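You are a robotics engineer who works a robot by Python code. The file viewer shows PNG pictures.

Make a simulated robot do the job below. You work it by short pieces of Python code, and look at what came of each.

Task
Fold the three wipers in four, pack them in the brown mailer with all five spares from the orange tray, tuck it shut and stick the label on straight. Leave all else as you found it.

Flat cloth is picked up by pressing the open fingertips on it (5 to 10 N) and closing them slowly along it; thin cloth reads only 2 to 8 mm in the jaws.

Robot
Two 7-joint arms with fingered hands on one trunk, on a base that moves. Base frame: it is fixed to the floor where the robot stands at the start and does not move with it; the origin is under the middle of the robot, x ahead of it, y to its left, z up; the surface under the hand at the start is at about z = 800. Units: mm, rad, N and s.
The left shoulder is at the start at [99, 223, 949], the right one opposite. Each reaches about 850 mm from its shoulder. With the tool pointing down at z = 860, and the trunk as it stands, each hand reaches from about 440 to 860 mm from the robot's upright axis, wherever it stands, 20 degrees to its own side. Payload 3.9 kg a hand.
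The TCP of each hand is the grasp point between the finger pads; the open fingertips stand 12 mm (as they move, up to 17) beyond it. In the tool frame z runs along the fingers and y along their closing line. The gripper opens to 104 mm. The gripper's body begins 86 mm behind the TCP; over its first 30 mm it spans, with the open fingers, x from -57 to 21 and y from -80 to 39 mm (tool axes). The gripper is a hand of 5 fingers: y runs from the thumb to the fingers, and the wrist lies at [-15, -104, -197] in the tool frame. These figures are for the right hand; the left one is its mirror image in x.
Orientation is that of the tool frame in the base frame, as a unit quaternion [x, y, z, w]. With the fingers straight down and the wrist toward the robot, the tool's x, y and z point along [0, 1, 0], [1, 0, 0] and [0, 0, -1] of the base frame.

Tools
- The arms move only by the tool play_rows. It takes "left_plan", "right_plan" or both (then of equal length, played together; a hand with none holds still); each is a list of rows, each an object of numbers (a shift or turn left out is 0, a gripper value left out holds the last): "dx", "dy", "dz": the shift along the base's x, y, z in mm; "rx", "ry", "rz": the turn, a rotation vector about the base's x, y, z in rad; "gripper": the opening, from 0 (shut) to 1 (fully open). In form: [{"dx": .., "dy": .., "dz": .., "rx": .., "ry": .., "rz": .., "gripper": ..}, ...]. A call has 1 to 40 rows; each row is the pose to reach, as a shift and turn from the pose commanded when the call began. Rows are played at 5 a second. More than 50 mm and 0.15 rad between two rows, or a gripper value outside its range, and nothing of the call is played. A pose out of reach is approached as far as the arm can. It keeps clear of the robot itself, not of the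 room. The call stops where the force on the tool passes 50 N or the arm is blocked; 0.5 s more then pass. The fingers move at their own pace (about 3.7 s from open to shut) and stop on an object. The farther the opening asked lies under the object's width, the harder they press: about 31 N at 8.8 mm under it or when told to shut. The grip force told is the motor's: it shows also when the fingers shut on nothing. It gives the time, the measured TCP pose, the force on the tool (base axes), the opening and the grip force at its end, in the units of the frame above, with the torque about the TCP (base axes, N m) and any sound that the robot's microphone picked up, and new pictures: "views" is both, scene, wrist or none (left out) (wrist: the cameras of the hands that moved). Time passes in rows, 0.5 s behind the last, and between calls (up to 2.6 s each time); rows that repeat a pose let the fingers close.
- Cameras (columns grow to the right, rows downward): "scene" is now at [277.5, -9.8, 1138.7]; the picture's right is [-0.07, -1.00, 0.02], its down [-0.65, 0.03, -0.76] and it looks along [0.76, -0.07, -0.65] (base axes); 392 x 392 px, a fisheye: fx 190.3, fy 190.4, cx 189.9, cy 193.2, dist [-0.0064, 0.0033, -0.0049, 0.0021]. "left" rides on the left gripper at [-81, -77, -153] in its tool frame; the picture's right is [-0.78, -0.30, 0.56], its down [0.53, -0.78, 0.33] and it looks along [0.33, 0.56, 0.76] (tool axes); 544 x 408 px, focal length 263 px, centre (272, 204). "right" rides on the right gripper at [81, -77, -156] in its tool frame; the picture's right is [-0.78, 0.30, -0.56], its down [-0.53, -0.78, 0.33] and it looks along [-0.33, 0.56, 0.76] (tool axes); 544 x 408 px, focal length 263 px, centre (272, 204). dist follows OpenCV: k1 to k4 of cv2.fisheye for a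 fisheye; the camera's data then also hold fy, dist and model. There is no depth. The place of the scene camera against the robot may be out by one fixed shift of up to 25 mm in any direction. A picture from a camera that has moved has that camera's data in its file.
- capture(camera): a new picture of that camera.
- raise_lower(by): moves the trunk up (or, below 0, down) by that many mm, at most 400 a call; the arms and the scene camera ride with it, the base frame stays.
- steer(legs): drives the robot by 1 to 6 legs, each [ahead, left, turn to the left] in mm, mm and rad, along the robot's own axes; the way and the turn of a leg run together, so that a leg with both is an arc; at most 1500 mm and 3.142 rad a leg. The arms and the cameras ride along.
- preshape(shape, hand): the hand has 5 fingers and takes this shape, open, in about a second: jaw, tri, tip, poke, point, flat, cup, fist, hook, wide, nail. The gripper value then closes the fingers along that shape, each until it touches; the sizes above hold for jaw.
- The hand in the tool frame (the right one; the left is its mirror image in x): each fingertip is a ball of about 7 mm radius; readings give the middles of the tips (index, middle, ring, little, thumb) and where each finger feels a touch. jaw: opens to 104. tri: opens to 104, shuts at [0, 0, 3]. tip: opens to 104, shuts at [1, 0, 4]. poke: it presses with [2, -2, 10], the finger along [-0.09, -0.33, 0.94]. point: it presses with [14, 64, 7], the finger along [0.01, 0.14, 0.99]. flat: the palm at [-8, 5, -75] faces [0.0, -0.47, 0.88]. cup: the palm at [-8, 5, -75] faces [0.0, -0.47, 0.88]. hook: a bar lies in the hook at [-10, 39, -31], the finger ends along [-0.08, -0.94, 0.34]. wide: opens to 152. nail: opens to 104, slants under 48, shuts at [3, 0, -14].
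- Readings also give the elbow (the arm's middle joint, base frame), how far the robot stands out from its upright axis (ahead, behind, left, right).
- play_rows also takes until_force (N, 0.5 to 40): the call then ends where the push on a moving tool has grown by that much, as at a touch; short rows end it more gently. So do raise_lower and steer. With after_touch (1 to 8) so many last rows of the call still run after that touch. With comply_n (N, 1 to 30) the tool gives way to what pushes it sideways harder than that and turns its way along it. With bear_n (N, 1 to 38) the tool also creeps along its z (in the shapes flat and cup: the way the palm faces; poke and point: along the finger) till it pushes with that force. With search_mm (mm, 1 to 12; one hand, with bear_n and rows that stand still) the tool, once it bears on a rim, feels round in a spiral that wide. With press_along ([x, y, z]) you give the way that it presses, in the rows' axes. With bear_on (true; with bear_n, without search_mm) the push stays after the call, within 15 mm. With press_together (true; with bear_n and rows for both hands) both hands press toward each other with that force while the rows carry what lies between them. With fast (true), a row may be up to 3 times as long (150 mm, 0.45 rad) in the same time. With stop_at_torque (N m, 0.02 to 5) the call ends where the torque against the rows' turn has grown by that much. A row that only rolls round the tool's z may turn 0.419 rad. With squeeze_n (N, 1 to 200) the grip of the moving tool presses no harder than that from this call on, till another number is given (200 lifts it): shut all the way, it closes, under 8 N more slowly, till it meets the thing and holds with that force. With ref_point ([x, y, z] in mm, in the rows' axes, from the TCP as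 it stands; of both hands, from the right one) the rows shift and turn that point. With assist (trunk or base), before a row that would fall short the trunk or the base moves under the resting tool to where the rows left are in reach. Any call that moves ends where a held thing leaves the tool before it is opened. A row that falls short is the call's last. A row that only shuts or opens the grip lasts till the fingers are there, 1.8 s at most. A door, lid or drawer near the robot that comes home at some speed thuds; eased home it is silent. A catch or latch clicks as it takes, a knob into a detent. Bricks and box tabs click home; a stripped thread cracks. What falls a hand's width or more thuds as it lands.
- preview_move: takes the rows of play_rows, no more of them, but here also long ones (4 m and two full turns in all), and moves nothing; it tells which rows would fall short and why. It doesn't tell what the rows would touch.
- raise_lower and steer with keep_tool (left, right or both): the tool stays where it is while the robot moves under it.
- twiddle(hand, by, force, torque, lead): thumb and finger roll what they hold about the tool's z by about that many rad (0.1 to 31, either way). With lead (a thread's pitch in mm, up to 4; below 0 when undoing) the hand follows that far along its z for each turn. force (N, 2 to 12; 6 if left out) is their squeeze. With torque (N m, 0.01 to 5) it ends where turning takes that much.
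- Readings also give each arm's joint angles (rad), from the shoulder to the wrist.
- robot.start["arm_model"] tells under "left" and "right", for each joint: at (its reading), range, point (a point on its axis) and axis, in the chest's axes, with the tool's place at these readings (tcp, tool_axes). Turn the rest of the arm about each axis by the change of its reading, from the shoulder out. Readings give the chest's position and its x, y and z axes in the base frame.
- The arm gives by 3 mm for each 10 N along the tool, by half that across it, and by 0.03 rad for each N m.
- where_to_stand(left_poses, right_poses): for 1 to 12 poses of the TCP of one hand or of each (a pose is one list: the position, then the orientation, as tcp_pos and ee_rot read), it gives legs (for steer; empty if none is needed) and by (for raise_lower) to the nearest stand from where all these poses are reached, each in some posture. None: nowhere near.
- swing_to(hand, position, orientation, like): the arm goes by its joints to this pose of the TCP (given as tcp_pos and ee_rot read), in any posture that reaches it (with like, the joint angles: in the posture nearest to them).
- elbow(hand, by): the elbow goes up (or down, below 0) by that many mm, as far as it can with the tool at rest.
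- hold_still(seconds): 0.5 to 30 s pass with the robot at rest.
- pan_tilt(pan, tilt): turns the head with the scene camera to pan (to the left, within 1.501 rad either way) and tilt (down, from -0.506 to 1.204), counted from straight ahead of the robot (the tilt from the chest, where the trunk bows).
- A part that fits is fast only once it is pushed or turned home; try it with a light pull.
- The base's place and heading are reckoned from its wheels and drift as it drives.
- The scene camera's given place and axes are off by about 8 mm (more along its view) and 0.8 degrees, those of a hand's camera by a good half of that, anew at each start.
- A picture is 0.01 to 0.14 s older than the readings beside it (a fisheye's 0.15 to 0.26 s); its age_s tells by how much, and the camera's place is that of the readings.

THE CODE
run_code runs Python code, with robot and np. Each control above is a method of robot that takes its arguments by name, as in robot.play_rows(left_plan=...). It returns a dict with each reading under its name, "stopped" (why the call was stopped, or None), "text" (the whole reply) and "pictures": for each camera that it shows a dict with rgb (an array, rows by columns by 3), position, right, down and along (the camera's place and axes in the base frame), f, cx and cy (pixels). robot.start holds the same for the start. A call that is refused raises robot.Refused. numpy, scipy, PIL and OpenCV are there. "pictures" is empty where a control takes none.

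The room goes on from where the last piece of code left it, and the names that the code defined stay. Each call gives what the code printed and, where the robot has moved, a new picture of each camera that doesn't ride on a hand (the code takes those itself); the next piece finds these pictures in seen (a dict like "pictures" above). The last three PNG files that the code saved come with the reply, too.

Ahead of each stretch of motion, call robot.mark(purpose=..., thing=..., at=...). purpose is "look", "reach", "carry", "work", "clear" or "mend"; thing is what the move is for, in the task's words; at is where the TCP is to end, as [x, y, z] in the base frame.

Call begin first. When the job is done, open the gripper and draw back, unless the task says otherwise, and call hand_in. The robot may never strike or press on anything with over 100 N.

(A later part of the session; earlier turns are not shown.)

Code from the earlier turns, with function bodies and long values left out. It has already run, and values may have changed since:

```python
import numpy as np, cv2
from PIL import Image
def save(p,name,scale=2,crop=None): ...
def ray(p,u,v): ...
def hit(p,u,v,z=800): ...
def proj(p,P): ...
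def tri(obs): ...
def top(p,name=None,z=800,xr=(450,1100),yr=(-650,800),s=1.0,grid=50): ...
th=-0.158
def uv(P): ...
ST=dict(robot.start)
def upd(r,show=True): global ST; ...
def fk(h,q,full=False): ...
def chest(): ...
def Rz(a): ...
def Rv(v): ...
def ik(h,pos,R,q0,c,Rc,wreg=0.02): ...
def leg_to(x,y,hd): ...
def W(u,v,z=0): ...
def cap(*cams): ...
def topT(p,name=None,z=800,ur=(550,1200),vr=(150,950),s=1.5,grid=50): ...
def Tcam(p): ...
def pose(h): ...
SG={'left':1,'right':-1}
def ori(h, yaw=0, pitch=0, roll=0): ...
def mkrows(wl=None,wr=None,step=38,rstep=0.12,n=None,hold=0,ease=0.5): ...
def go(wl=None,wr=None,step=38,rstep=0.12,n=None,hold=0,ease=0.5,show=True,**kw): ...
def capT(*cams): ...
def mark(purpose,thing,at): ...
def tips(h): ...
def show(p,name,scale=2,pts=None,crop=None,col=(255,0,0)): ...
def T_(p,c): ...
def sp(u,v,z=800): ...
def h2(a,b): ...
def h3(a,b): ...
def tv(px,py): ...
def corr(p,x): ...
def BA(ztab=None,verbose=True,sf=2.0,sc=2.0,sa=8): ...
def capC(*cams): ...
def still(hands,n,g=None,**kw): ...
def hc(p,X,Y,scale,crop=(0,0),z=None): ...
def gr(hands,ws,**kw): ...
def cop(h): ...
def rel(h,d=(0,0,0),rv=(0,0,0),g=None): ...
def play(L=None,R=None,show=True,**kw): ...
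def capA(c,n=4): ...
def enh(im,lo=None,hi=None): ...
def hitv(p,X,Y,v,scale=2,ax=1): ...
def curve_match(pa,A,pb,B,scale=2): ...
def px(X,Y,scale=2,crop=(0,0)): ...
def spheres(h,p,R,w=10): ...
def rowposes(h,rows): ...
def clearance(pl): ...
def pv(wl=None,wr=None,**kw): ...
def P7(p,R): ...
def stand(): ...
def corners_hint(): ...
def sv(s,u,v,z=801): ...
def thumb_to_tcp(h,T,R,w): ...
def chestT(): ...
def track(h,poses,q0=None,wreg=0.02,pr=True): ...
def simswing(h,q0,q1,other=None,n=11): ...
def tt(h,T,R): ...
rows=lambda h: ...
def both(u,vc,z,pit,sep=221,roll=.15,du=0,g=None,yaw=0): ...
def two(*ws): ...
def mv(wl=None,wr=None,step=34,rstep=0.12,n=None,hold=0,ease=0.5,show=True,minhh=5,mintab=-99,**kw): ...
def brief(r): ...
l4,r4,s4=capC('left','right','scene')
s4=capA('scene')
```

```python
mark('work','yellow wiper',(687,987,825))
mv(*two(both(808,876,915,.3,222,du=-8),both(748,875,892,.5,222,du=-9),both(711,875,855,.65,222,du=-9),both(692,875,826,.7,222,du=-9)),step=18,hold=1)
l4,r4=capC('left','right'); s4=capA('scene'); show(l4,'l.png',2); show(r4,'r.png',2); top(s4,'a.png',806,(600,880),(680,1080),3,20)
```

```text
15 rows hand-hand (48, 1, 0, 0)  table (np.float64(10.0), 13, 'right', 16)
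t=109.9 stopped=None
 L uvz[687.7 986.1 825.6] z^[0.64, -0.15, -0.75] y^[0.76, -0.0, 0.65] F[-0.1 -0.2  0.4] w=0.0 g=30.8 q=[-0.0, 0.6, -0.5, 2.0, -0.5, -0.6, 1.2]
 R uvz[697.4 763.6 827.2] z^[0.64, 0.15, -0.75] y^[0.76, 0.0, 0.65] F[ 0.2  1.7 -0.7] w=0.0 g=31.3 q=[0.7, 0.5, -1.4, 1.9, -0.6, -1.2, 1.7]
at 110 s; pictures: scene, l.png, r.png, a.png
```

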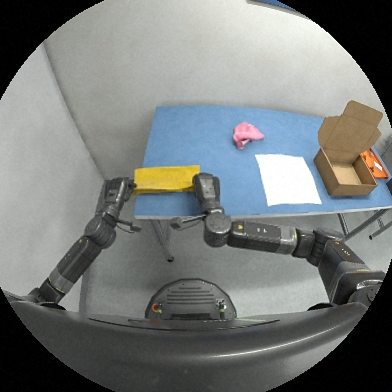

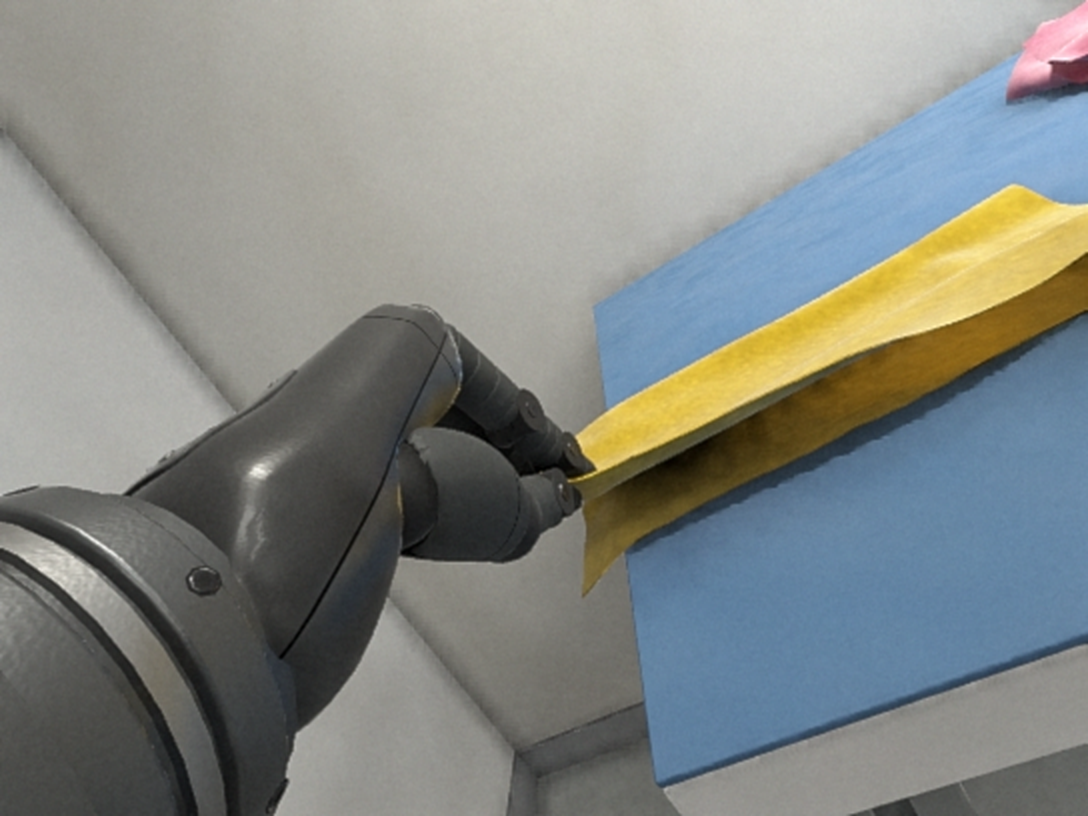

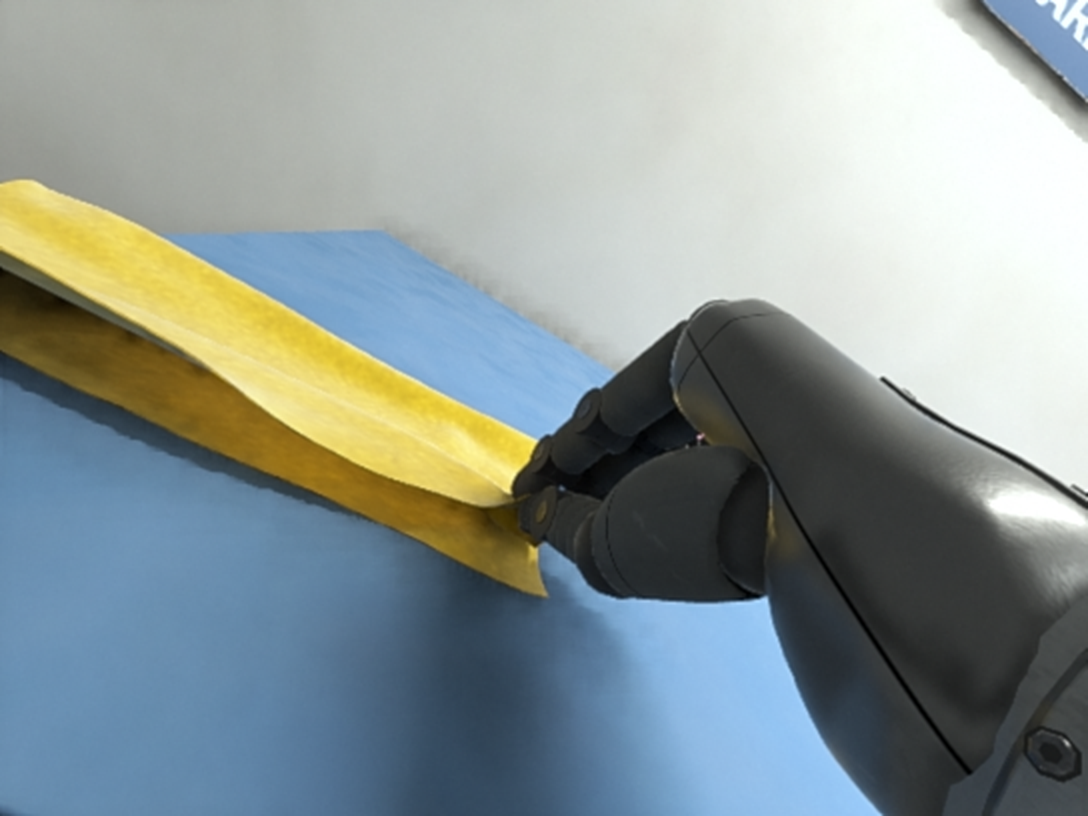

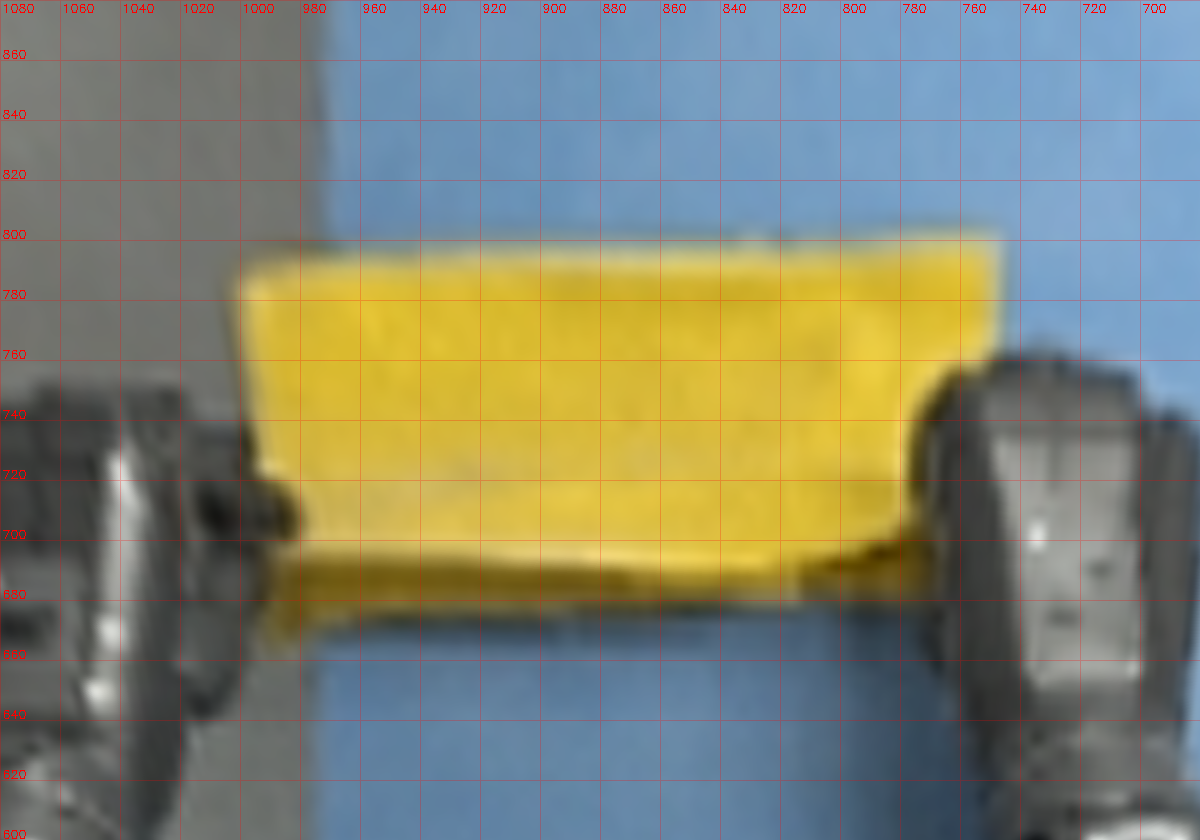

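```python
mark('clear','yellow wiper',(640,1000,850))
rows=lambda h:[rel(h,(0,0,0),g=20)]+[rel(h,(-x,SG[h]*x*.35,z),g=20) for x,z in((6,0),(18,2),(36,10),(55,28))]
play(rows('left'),rows('right'))
l4,r4=capC('left','right'); s4=capA('scene'); show(l4,'l.png',2); show(r4,'r.png',2); top(s4,'a.png',806,(600,880),(680,1080),3,20)
c,Rc=chestT()
for du,dv in((0,0),(60,0),(110,0),(110,50)):
    s=''
    for pit,ro in((1.3,0),(1.3,-.25),(1.3,-.45),(1.15,-.25),(1.3,-.7)):
        R=ori('left',np.pi/2,pit,ro); T=np.array([738,988,762.]); p=T-R@np.array([0,-32,3.])
        q,e,er,m=ik('left',p,R,np.array([0.5,0.6,-1,1,-0.5,-1.3,0.5]),c+[du,dv,0],Rc)
        s+=f' | {pit},{ro}: e={e:.0f} m={m.min():.2f}(j{m.argmin()+1})'
    print(du,dv,s,np.round(q,2).tolist())
```

```text
t=112.2 stopped=None
 L uvz[ 632.4 1005.5  854.4] z^[0.64, -0.15, -0.75] y^[0.76, -0.0, 0.65] F[-0.2  0.7  0.1] w=21.2 g=0.1 q=[-0.2, 0.7, -0.4, 2.2, -0.6, -0.6, 1.3]
 R uvz[641.7 744.7 854.5] z^[0.64, 0.15, -0.75] y^[0.76, 0.0, 0.65] F[ 0.5  0.7 -0.7] w=20.4 g=0.1 q=[0.6, 0.6, -1.4, 2.1, -0.7, -1.3, 1.6]
0 0  | 1.3,0: e=13 m=0.10(j4) | 1.3,-0.25: e=6 m=0.10(j4) | 1.3,-0.45: e=1 m=0.13(j4) | 1.15,-0.25: e=3 m=0.11(j4) | 1.3,-0.7: e=6 m=0.00(j7) [1.15, 0.54, -2.53, 1.0, -1.58, -1.61, 3.0]
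60 0  | 1.3,0: e=5 m=0.08(j6) | 1.3,-0.25: e=0 m=0.26(j6) | 1.3,-0.45: e=0 m=0.53(j6) | 1.15,-0.25: e=0 m=0.50(j6) | 1.3,-0.7: e=2 m=0.00(j3) [1.13, 0.59, -2.57, 1.1, -1.67, -1.72, 3.0]
110 0  | 1.3,0: e=0 m=0.11(j6) | 1.3,-0.25: e=9 m=0.00(j7) | 1.3,-0.45: e=5 m=0.00(j3) | 1.15,-0.25: e=0 m=0.62(j6) | 1.3,-0.7: e=0 m=0.00(j7) [0.99, 0.75, -2.29, 1.2, -1.96, -1.63, 3.0]
110 50  | 1.3,0: e=0 m=0.28(j6) | 1.3,-0.25: e=7 m=0.00(j7) | 1.3,-0.45: e=3 m=0.00(j7) | 1.15,-0.25: e=0 m=0.75(j6) | 1.3,-0.7: e=0 m=0.02(j7) [0.83, 0.76, -1.96, 1.27, -2.13, -1.42, 2.98]
at 112 s; pictures: scene, l.png, r.png, a.png
```

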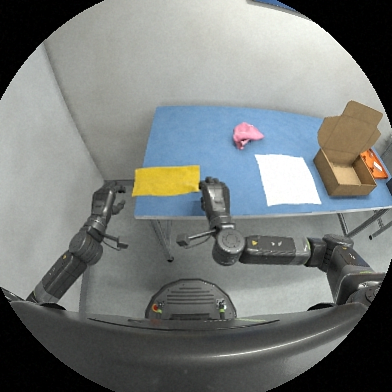

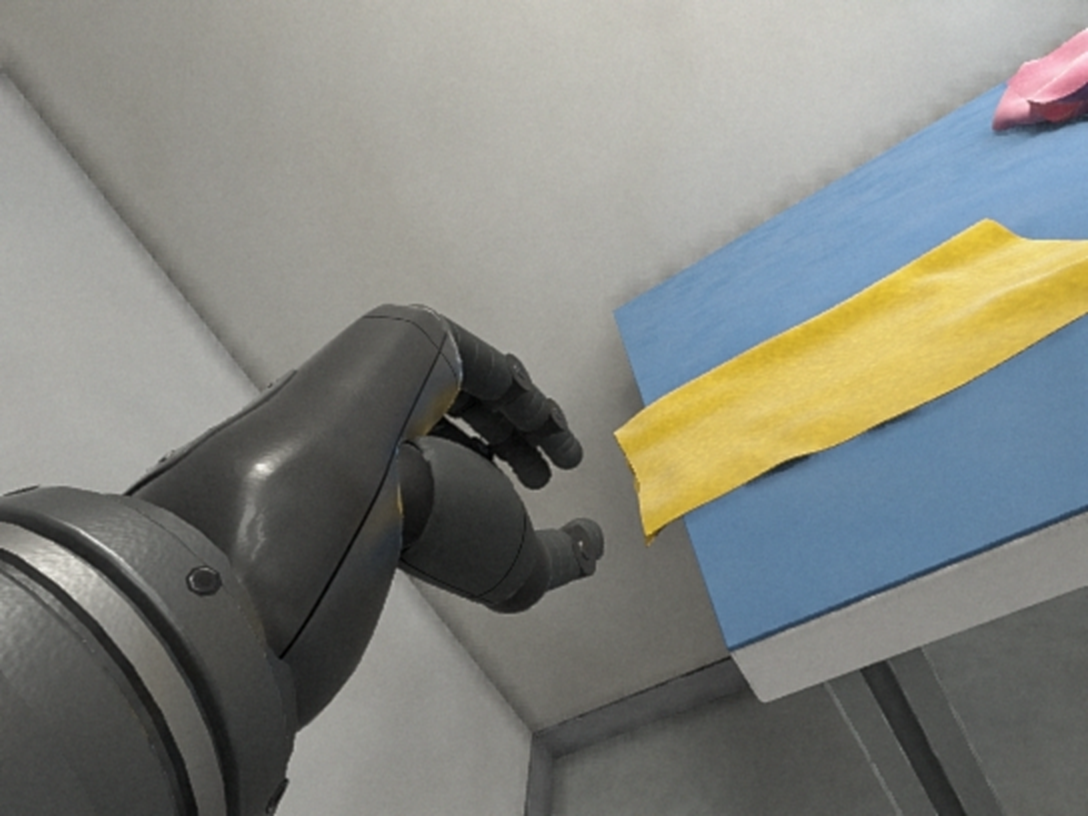

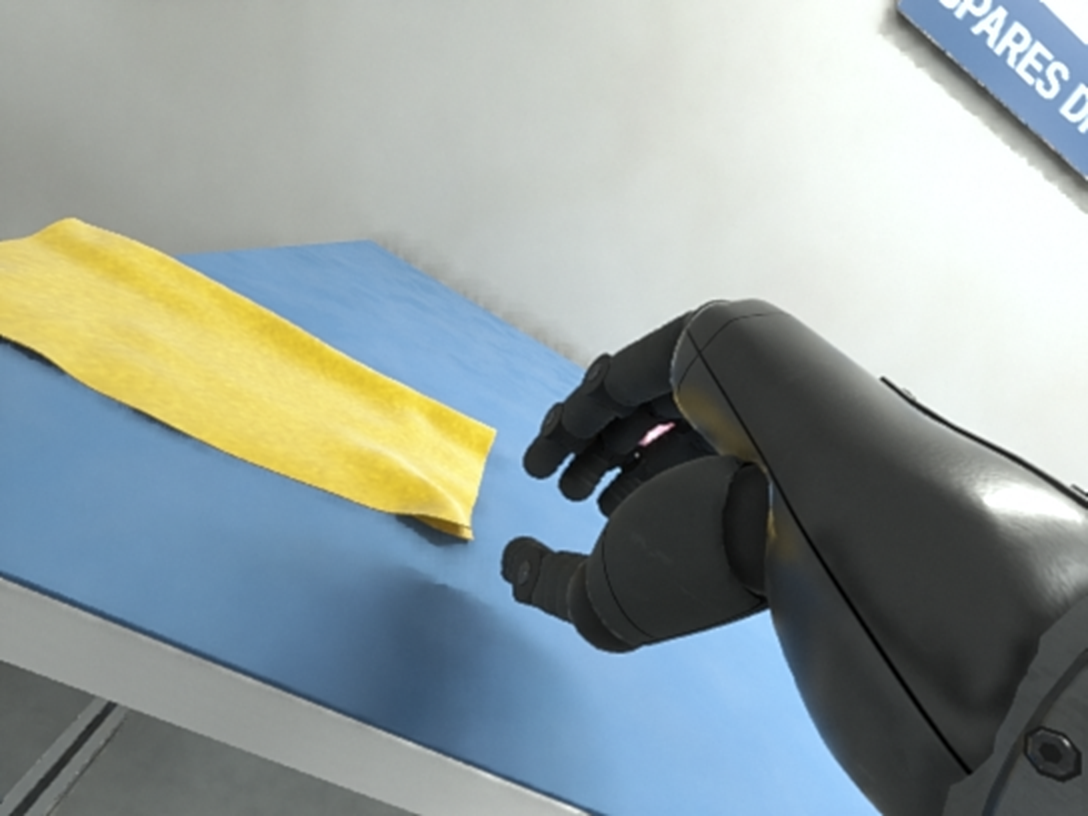

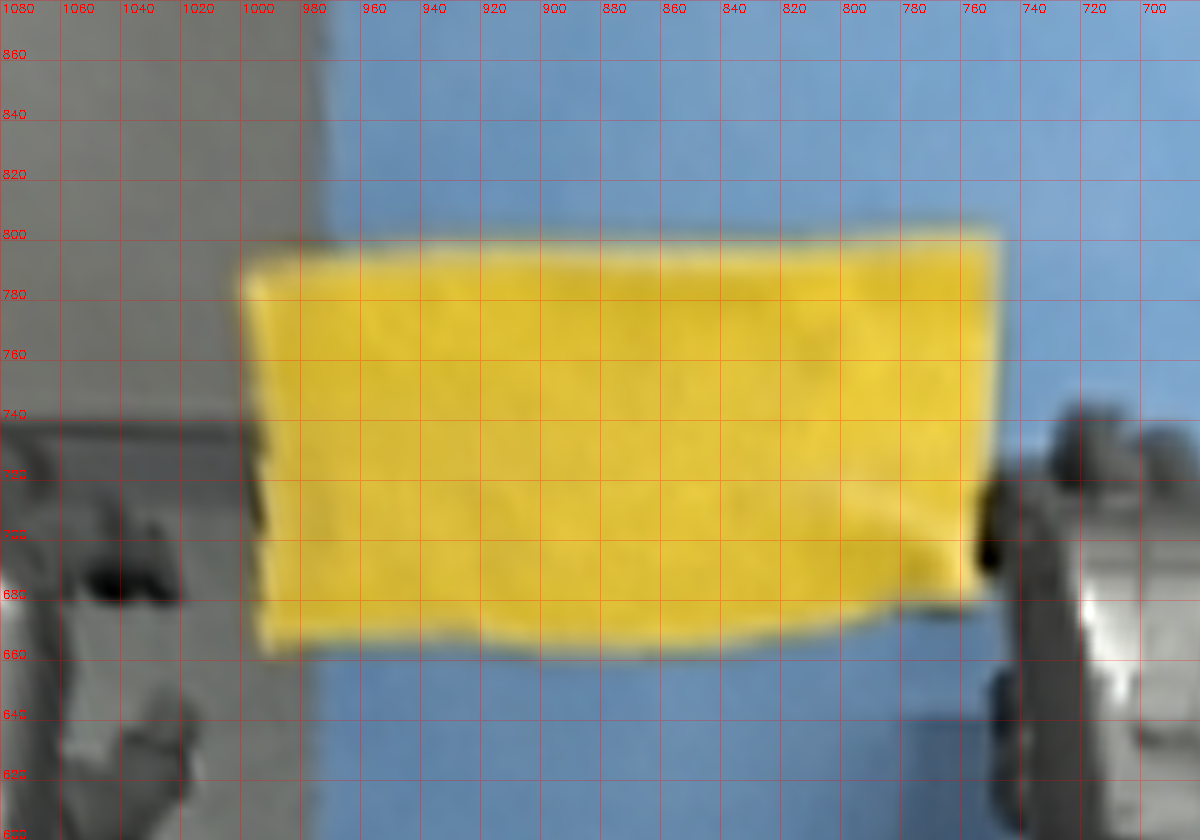

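```python
def drive(u,v,dh=None,show=True,**kw):
    P=W(u,v); hd=ST['robot x, y, heading'][2] if dh is None else th+dh
    r=upd(robot.steer(legs=[leg_to(P[0],P[1],hd)],**kw),show); print('stand',stand()); return r
mark('reach','yellow wiper',(732,980,815))
drive(280,805,show=False)
RE=ori('left',np.pi/2,1.2,-.25)
pE=thumb_to_tcp('left',(725,1030,762),RE,50); print(pE)
wl=[((705,1050,850),ori('left',.7,.85,0),50),(pE,RE,50)]
wr=[((700,700,900),ori('right',0,.4,.15),20),((690,620,940),ori('right',0,.1,.1),20)]
mv(wl,wr,hold=1)
l4=capC('left'); s4=capA('scene'); show(l4,'l.png',2,tips('left')); top(s4,'a.png',802,(600,880),(680,1080),3,20)
```

```text
stand (array([281.4, 804.9,   0. ]), 0.0)
[ 724.3 1020.9  793.3]
14 rows hand-hand (110, 0, 0, 0)  table (np.float64(38.2), 0, 'right', 16)
t=117.9 stopped=None
 L uvz[ 724.7 1021.5  792.6] z^[0.25, -0.9, -0.35] y^[-0.0, -0.36, 0.93] F[0.3 0.7 0. ] w=49.5 g=0.1 q=[0.4, 0.5, -0.4, 0.8, -0.6, 1.7, 1.0]
 R uvz[691.  619.6 939.4] z^[0.1, 0.1, -0.99] y^[1.0, -0.0, 0.1] F[0.5 0.2 0.1] w=20.4 g=0.0 q=[0.9, 1.0, -1.0, 2.4, 0.6, -1.4, 1.3]
at 118 s; pictures: scene, l.png, a.png
```

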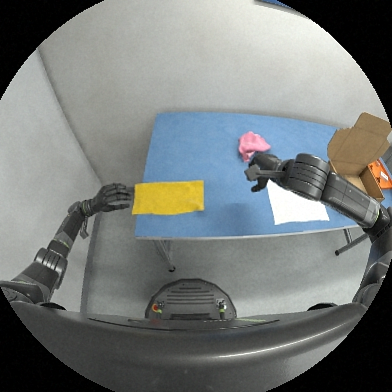

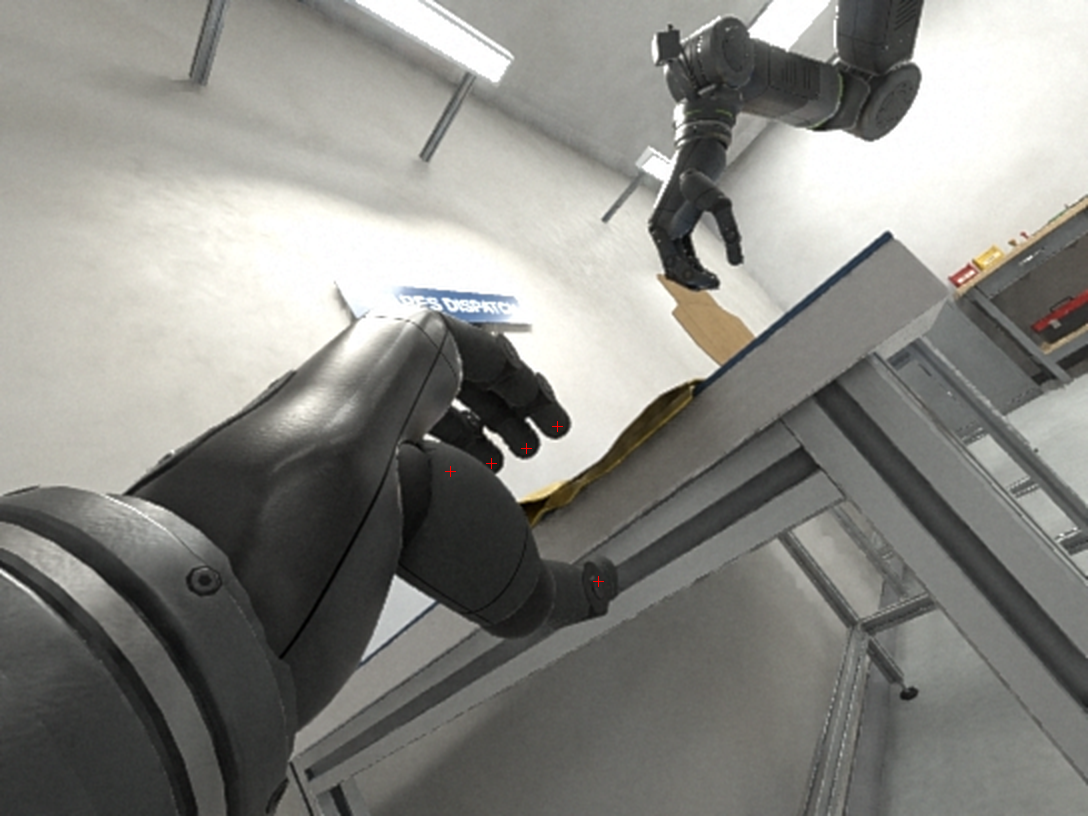

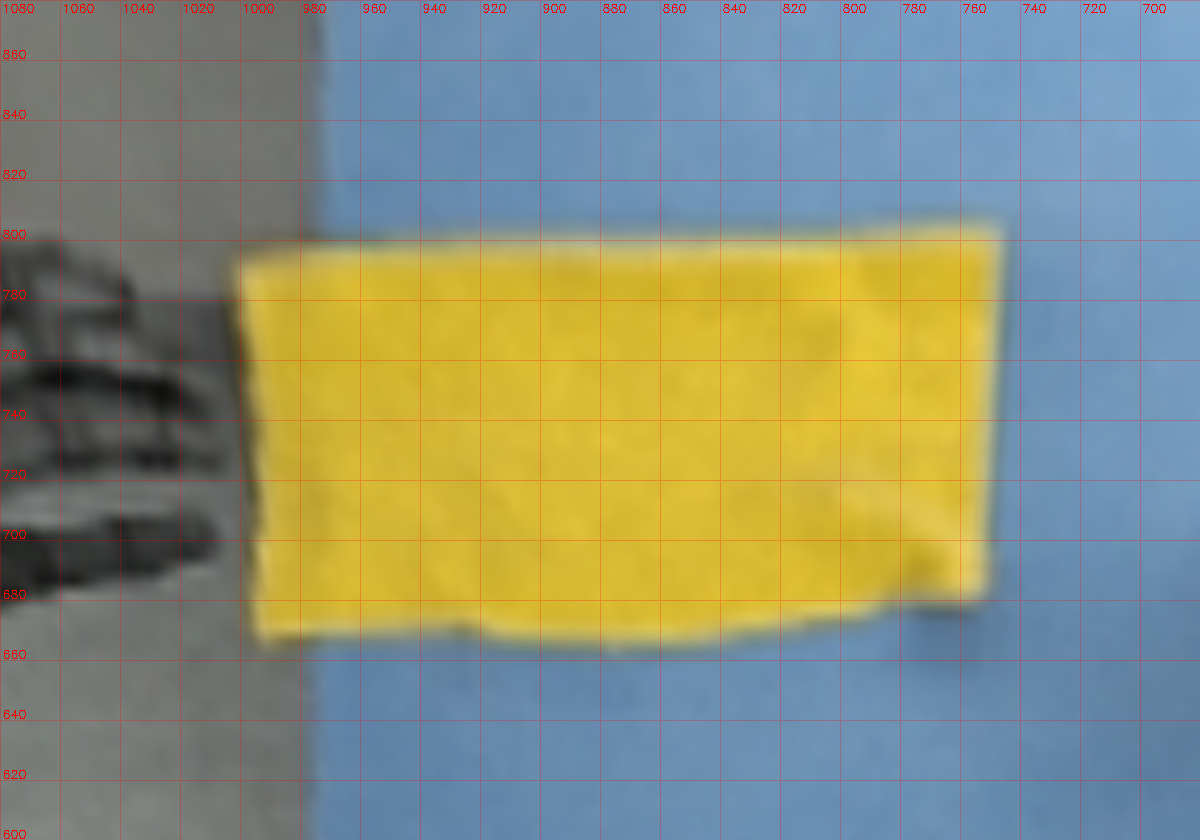

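```python
print(hc(l4,890,231,2,z=800.3),hitv(l4,890,231,590,ax=0),hitv(l4,610,462,996),hitv(l4,697,380,997))
wl=[(tt('left',T,RE),RE) for T in[(728,1000,764),(731,988,768),(731,987.5,779),(731,989,789)]]
mv(wl,None,step=10,show=False)
l5=capC('left'); a=show(l5,None,5,None,(220,160,400,330))
mark('work','yellow wiper',(731,982,811))
r=play([rel('left',(0,0.3*i,-1.0*i),g=0) for i in range(1,11)])
print(ST['left_fingertips'])
l5=capC('left'); Image.fromarray(np.hstack([a,show(l5,None,5,None,(220,160,400,330))])).save('a.png')
```

```text
[587.2 974.8 800.3] [ 590.  1014.7  794. ] [713.3 996.  796.4] [662.1 997.  799.4]
t=122.2 stopped=None
 L uvz[730.2 982.2 811.1] z^[0.25, -0.9, -0.35] y^[-0.0, -0.36, 0.93] F[0.3 0.7 0. ] w=0.0 g=30.6 q=[0.4, 0.5, -0.4, 0.9, -0.6, 1.5, 1.1]
 R uvz[691.  619.5 939.4] z^[0.1, 0.1, -0.99] y^[1.0, -0.0, 0.1] F[0.5 0.2 0. ] w=20.4 g=0.1 q=[0.9, 1.0, -1.0, 2.4, 0.6, -1.4, 1.3]
[[-5.8, 2.9, 3.8], [9.9, 2.1, 4.5], [28.3, 0.7, 1.0], [41.6, 1.0, -13.1], [0.5, -12.0, 3.9]]
at 122 s; pictures: scene, a.png
```

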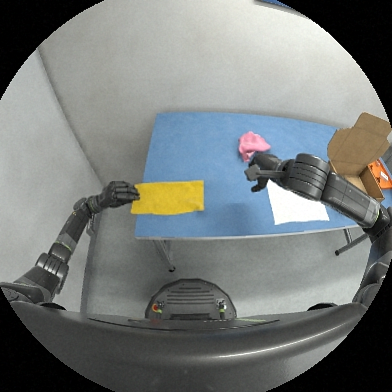

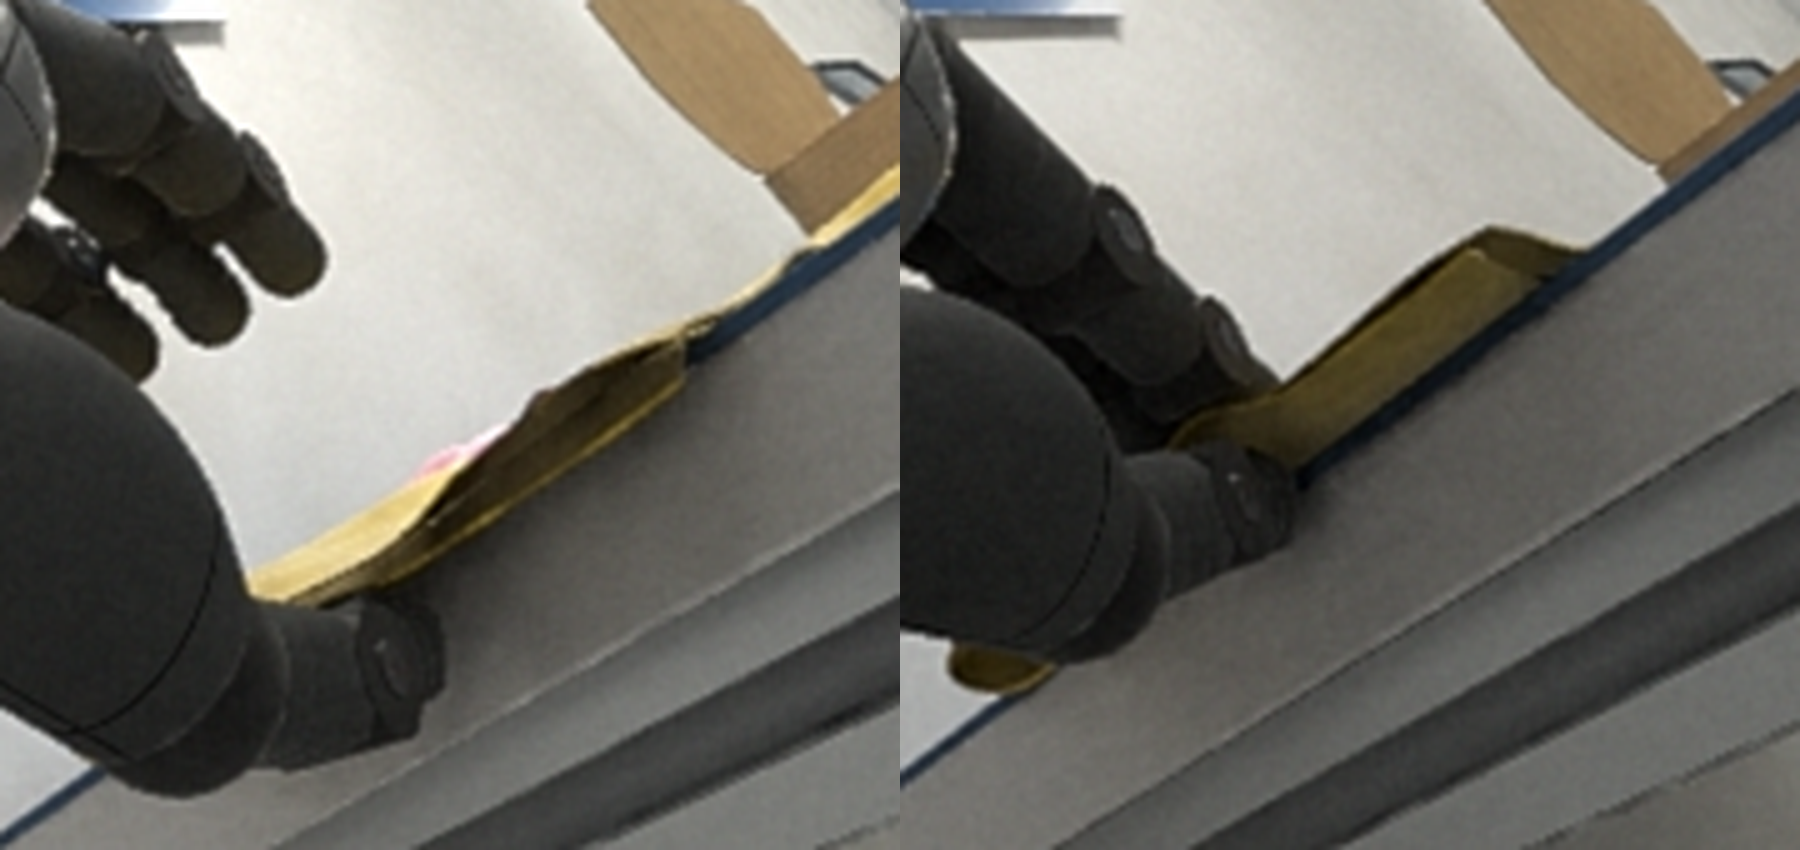

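```python
mark('carry','yellow wiper',(660,630,1065))
wl=[((733,965,860),ori('left',np.pi/2,.95,-.25)),((735,905,950),ori('left',np.pi/2,.55,-.25)),((738,870,1040),ori('left',1.3,.25,-.25)),((738,930,1068),ori('left',.6,.12,-.25)),((735,1030,1068),ori('left',0,.1,-.25))]
mv(wl,None,step=30,hold=0)
drive(205,390,dh=0)
l4=capC('left'); s4=capA('scene'); show(l4,'l.png',2); show(s4,'a.png',5,None,(40,70,260,240))
```

```text
Traceback (most recent call last):
  File "code53", line 4, in <module>
    mv(wl,None,step=30,hold=0)
    ~~^^^^^^^^^^^^^^^^^^^^^^^^
  File "code44", line 6, in mv
    raise RuntimeError(f'{N} rows; '+' | '.join(l for l in t.split('\n') if 'fingertips at' not in l)+' || '+cl)
RuntimeError: 24 rows; left hand would fall short: row 16, 17, 18, 19, 20, 21, 22, 23, 24 (row 16: joint 6, 7 at its end (1 is at the shoulder); short by 6.0 mm and 0.052 rad; another posture of the arm reaches the last pose; with assist the robot looks for a place from which the rows are in reach) || hand-hand (160, 17, 0, 0)  table (np.float64(39.8), 0, 'left', 12)
at 122 s; pictures: scene
```

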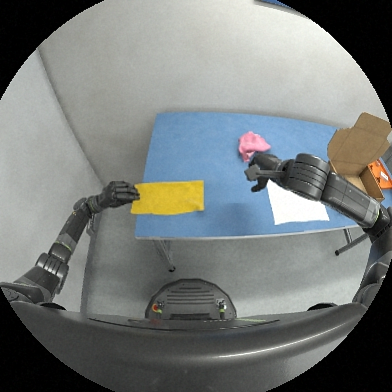

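```python
mark('work','yellow wiper',(735,550,910))
O=lambda pit:ori('left',np.pi/2,pit,-.25)
wl=[((733,965,860),O(.95)),((735,905,950),O(.6)),((735,840,1040),O(.35)),((735,770,1062),O(.3)),((735,745,1045),O(.3))]
wr=[((685,590,945),None),((670,520,955),None),((660,440,960),None),((650,380,960),None),((650,360,960),None)]
mv(wl,wr,step=30,hold=1)
l4=capC('left'); r4=capC('right'); s4=capA('scene'); show(l4,'l.png',2); show(r4,'r.png',2); show(s4,'a.png',6,None,(110,90,300,250))
```

```text
16 rows hand-hand (316, 14, 7, 0)  table (np.float64(40.0), 0, 'left', 12)
t=126.9 stopped=None
 L uvz[ 735.   744.3 1045.5] z^[0.24, -0.29, -0.93] y^[-0.0, -0.95, 0.3] F[-0.   0.3 -0.4] w=0.0 g=14.1 q=[1.3, 0.5, -1.0, 1.8, -1.7, 1.0, 2.7]
 R uvz[649.2 360.1 959.6] z^[0.1, 0.1, -0.99] y^[1.0, -0.0, 0.1] F[0.4 0.2 0. ] w=20.4 g=0.1 q=[0.8, 1.9, -1.1, 2.1, 1.4, -0.5, 0.5]
at 128 s; pictures: scene, l.png, r.png, a.png
```

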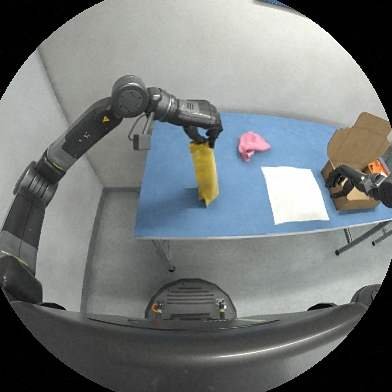

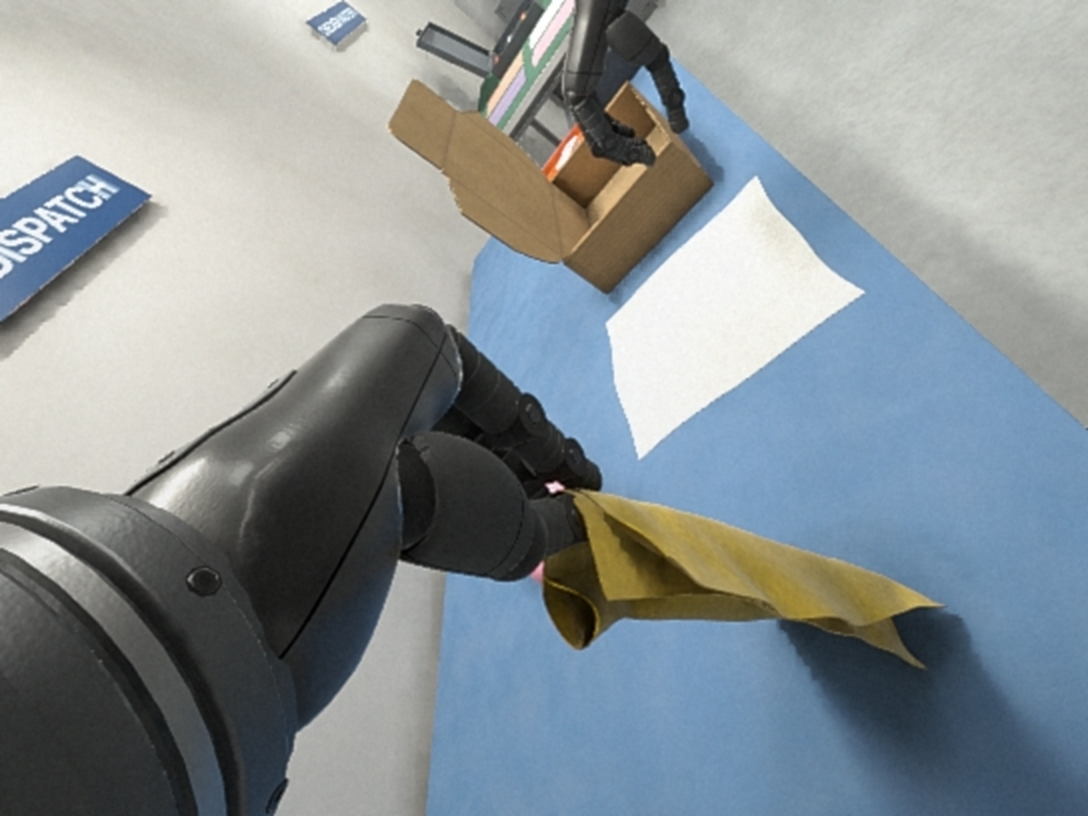

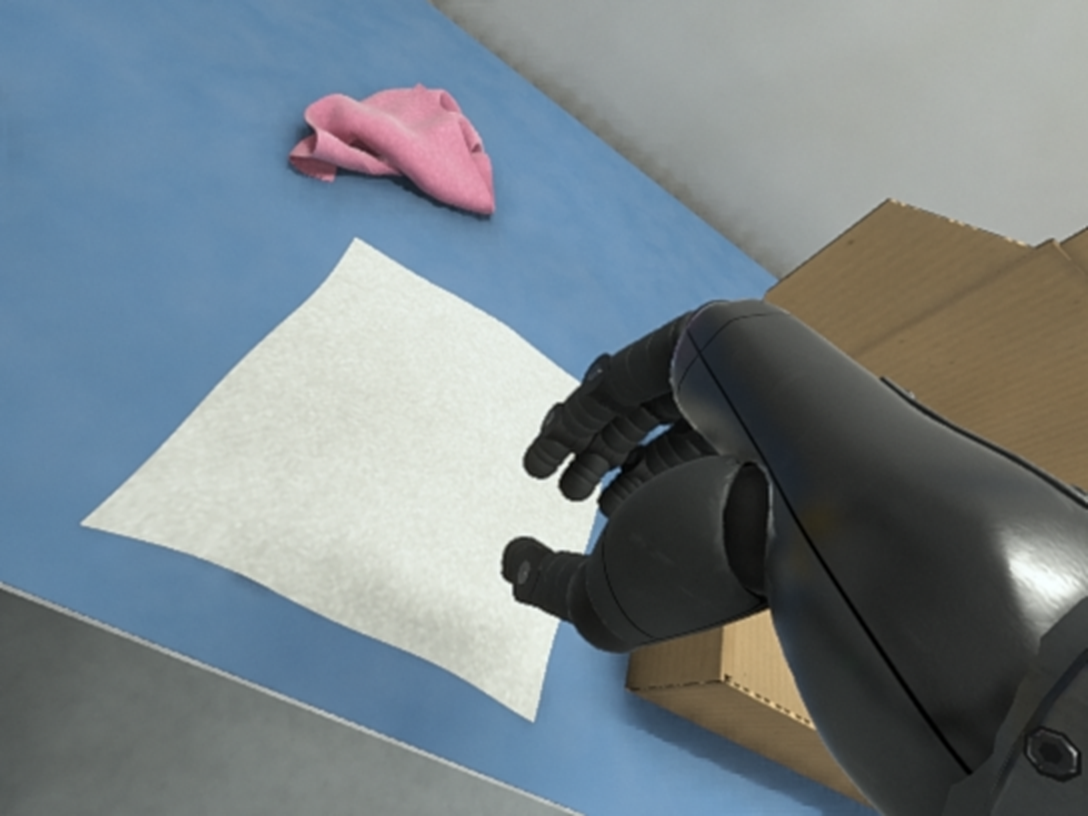

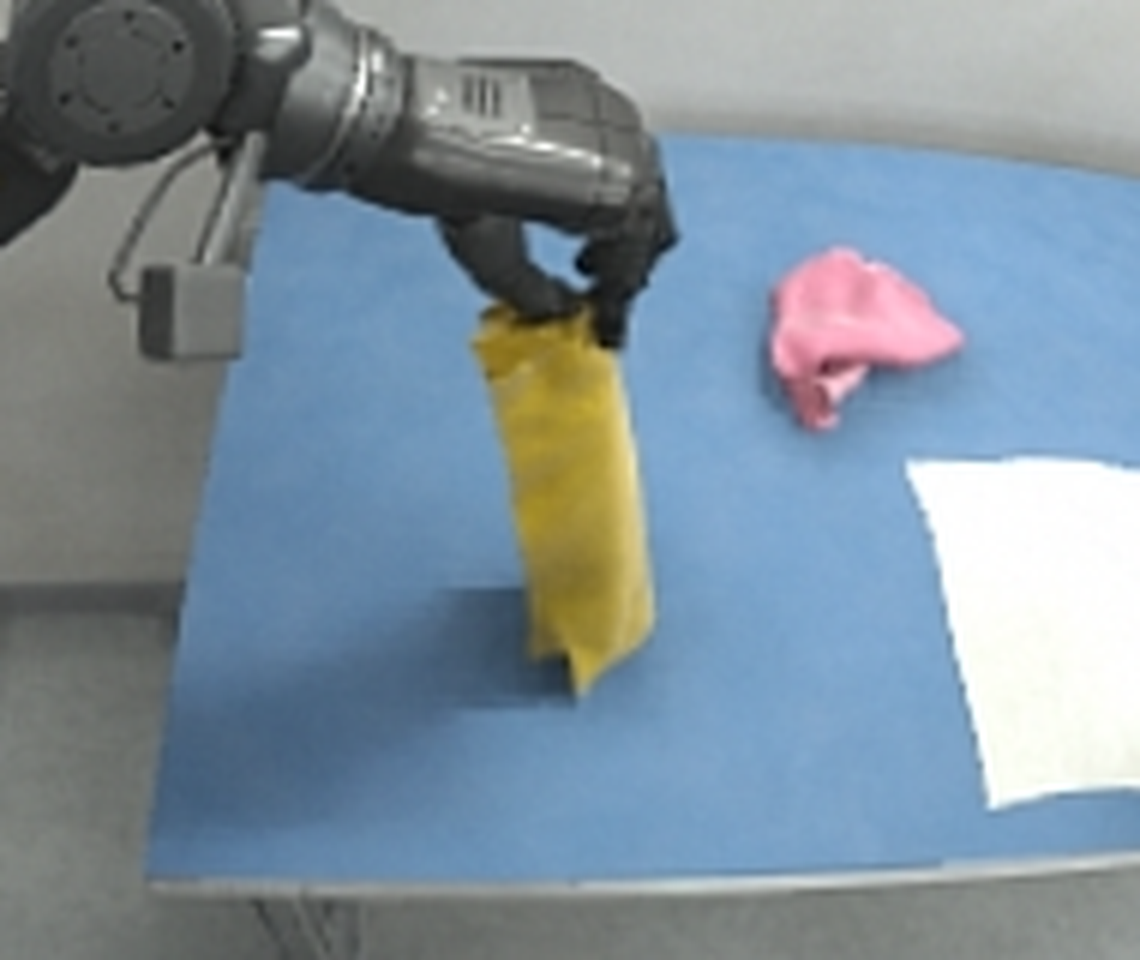

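```python
wl=[((735,725,1026),O(.3)),((735,660,1003),O(.3)),((735,595,955),O(.3)),((735,540,890),O(.3))]
mv(wl,None,step=20,hold=1)
l4=capC('left'); r4=capC('right'); s4=capA('scene'); show(l4,'l.png',2); show(r4,'r.png',2); top(s4,'a.png',804,(600,880),(440,840),3,20)
```

```text
16 rows hand-hand (158, 15, 7, 12)  table (np.float64(76.0), 15, 'left', 16)
t=131.4 stopped=None
 L uvz[735.  540.8 889.6] z^[0.25, -0.28, -0.92] y^[0.0, -0.96, 0.29] F[0.2 0.5 0.1] w=0.0 g=14.3 q=[1.2, -0.1, -1.4, 1.3, -2.0, 0.6, 2.8]
 R uvz[649.2 359.7 959.7] z^[0.1, 0.1, -0.99] y^[1.0, 0.0, 0.1] F[0.4 0.2 0.1] w=20.4 g=0.0 q=[0.8, 1.9, -1.1, 2.1, 1.4, -0.5, 0.5]
at 131 s; pictures: scene, l.png, r.png, a.png
```

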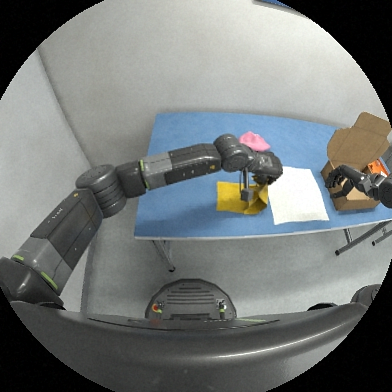

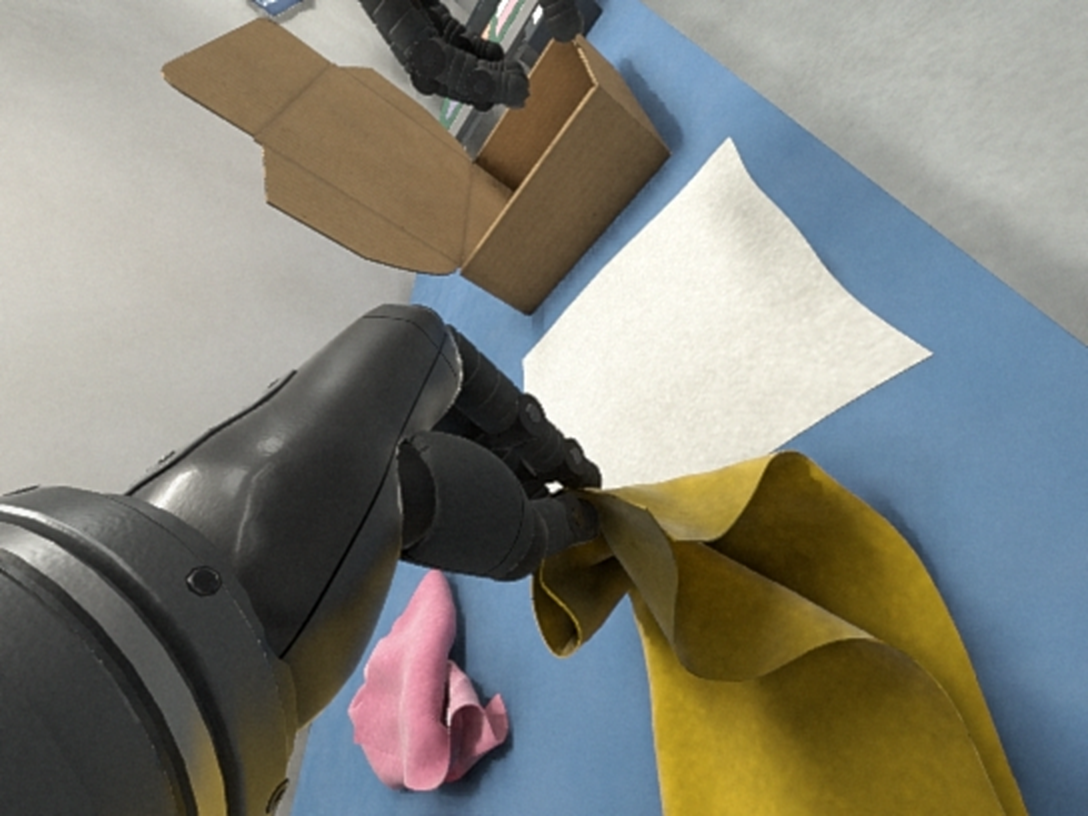

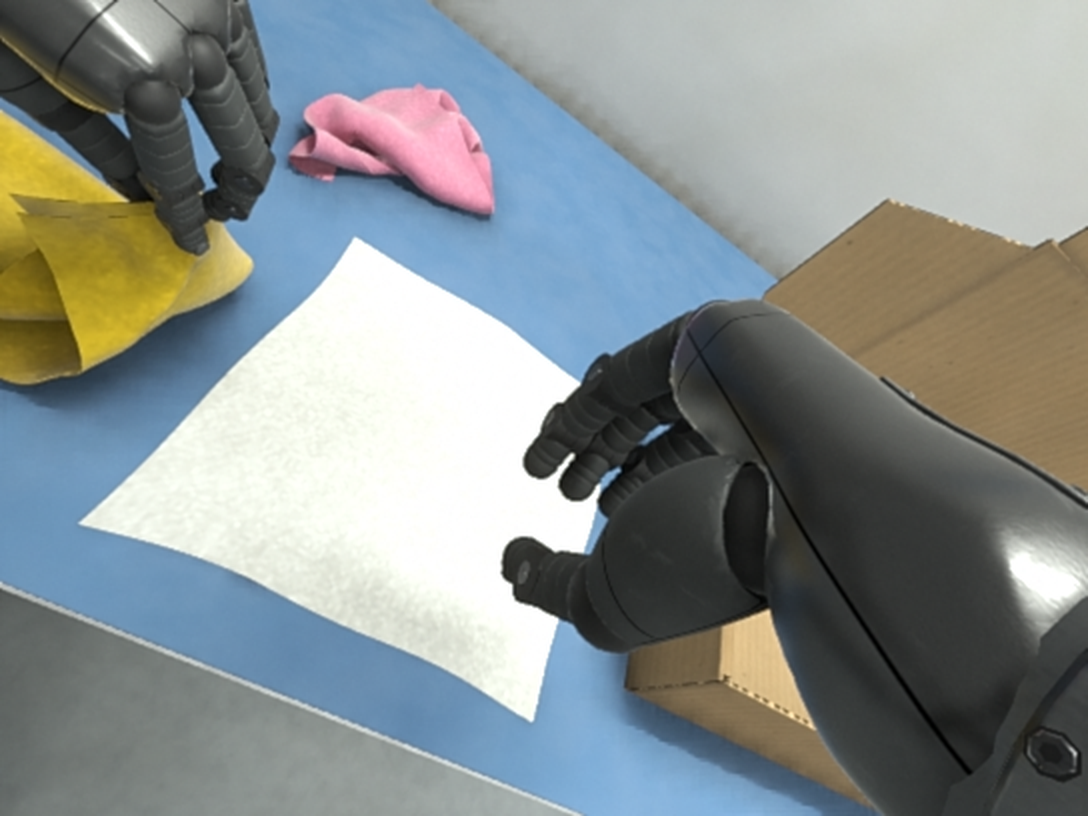

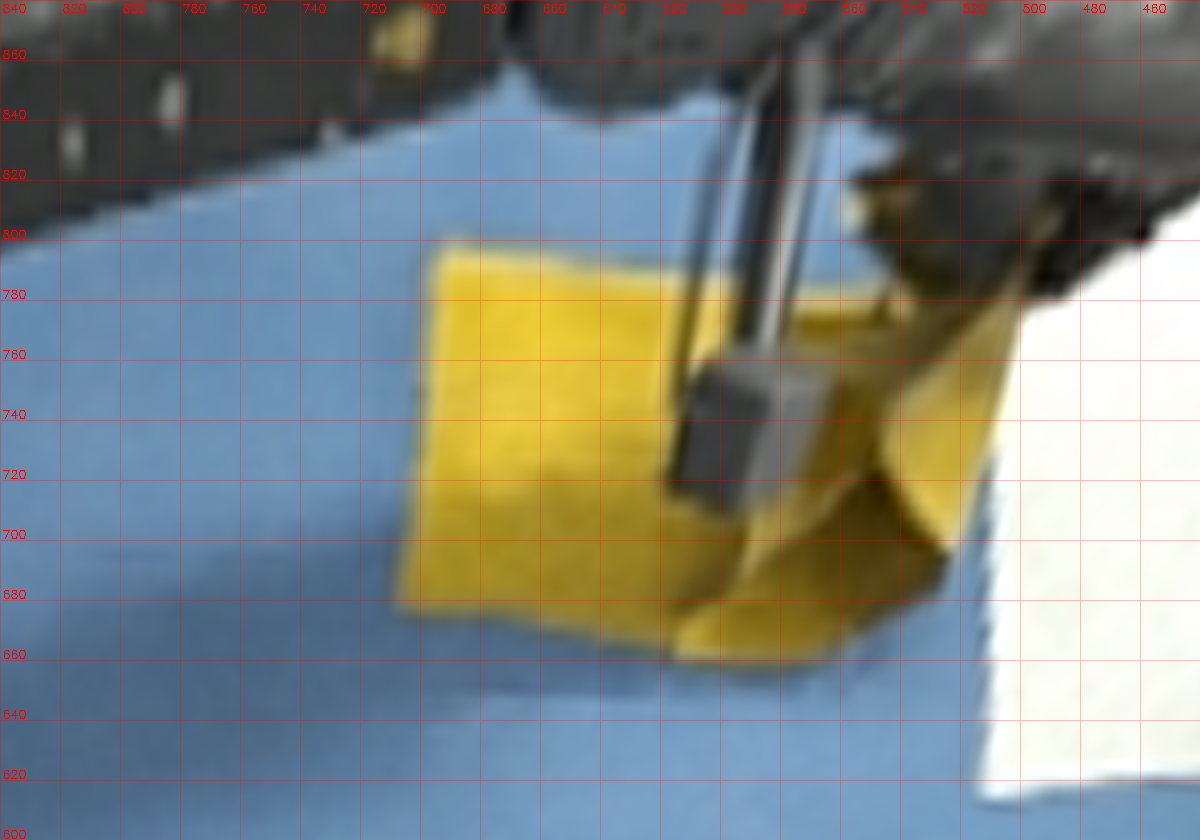

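```python
mark('work','yellow wiper',(736,684,830))
O2=lambda pit:ori('left',np.pi/2+.11,pit,-.25)
wl=[((726,575,918),O2(.45)),((730,630,900),O2(.65)),((734,668,868),O2(.8)),((736,684,840),O2(.9))]
mv(wl,None,step=16,hold=1)
l4=capC('left'); r4=capC('right'); s4=capA('scene'); show(l4,'l.png',2); show(r4,'r.png',4,None,(0,0,200,240)); top(s4,'a.png',808,(600,880),(440,840),3,20)
```

```text
14 rows hand-hand (164, 0, 9, 12)  table (np.float64(23.5), 12, 'left', 16)
t=134.6 stopped=None
 L uvz[734.8 684.2 840.4] z^[0.16, -0.78, -0.6] y^[-0.07, -0.62, 0.78] F[ 0.3 -0.6 -0.1] w=0.0 g=13.6 q=[0.6, 0.2, -0.8, 1.3, -1.0, 0.8, 1.4]
 R uvz[648.8 360.  959.7] z^[0.1, 0.1, -0.99] y^[1.0, 0.0, 0.1] F[0.5 0.3 0.2] w=20.4 g=0.1 q=[0.8, 1.9, -1.1, 2.1, 1.4, -0.5, 0.5]
at 135 s; pictures: scene, l.png, r.png, a.png
```

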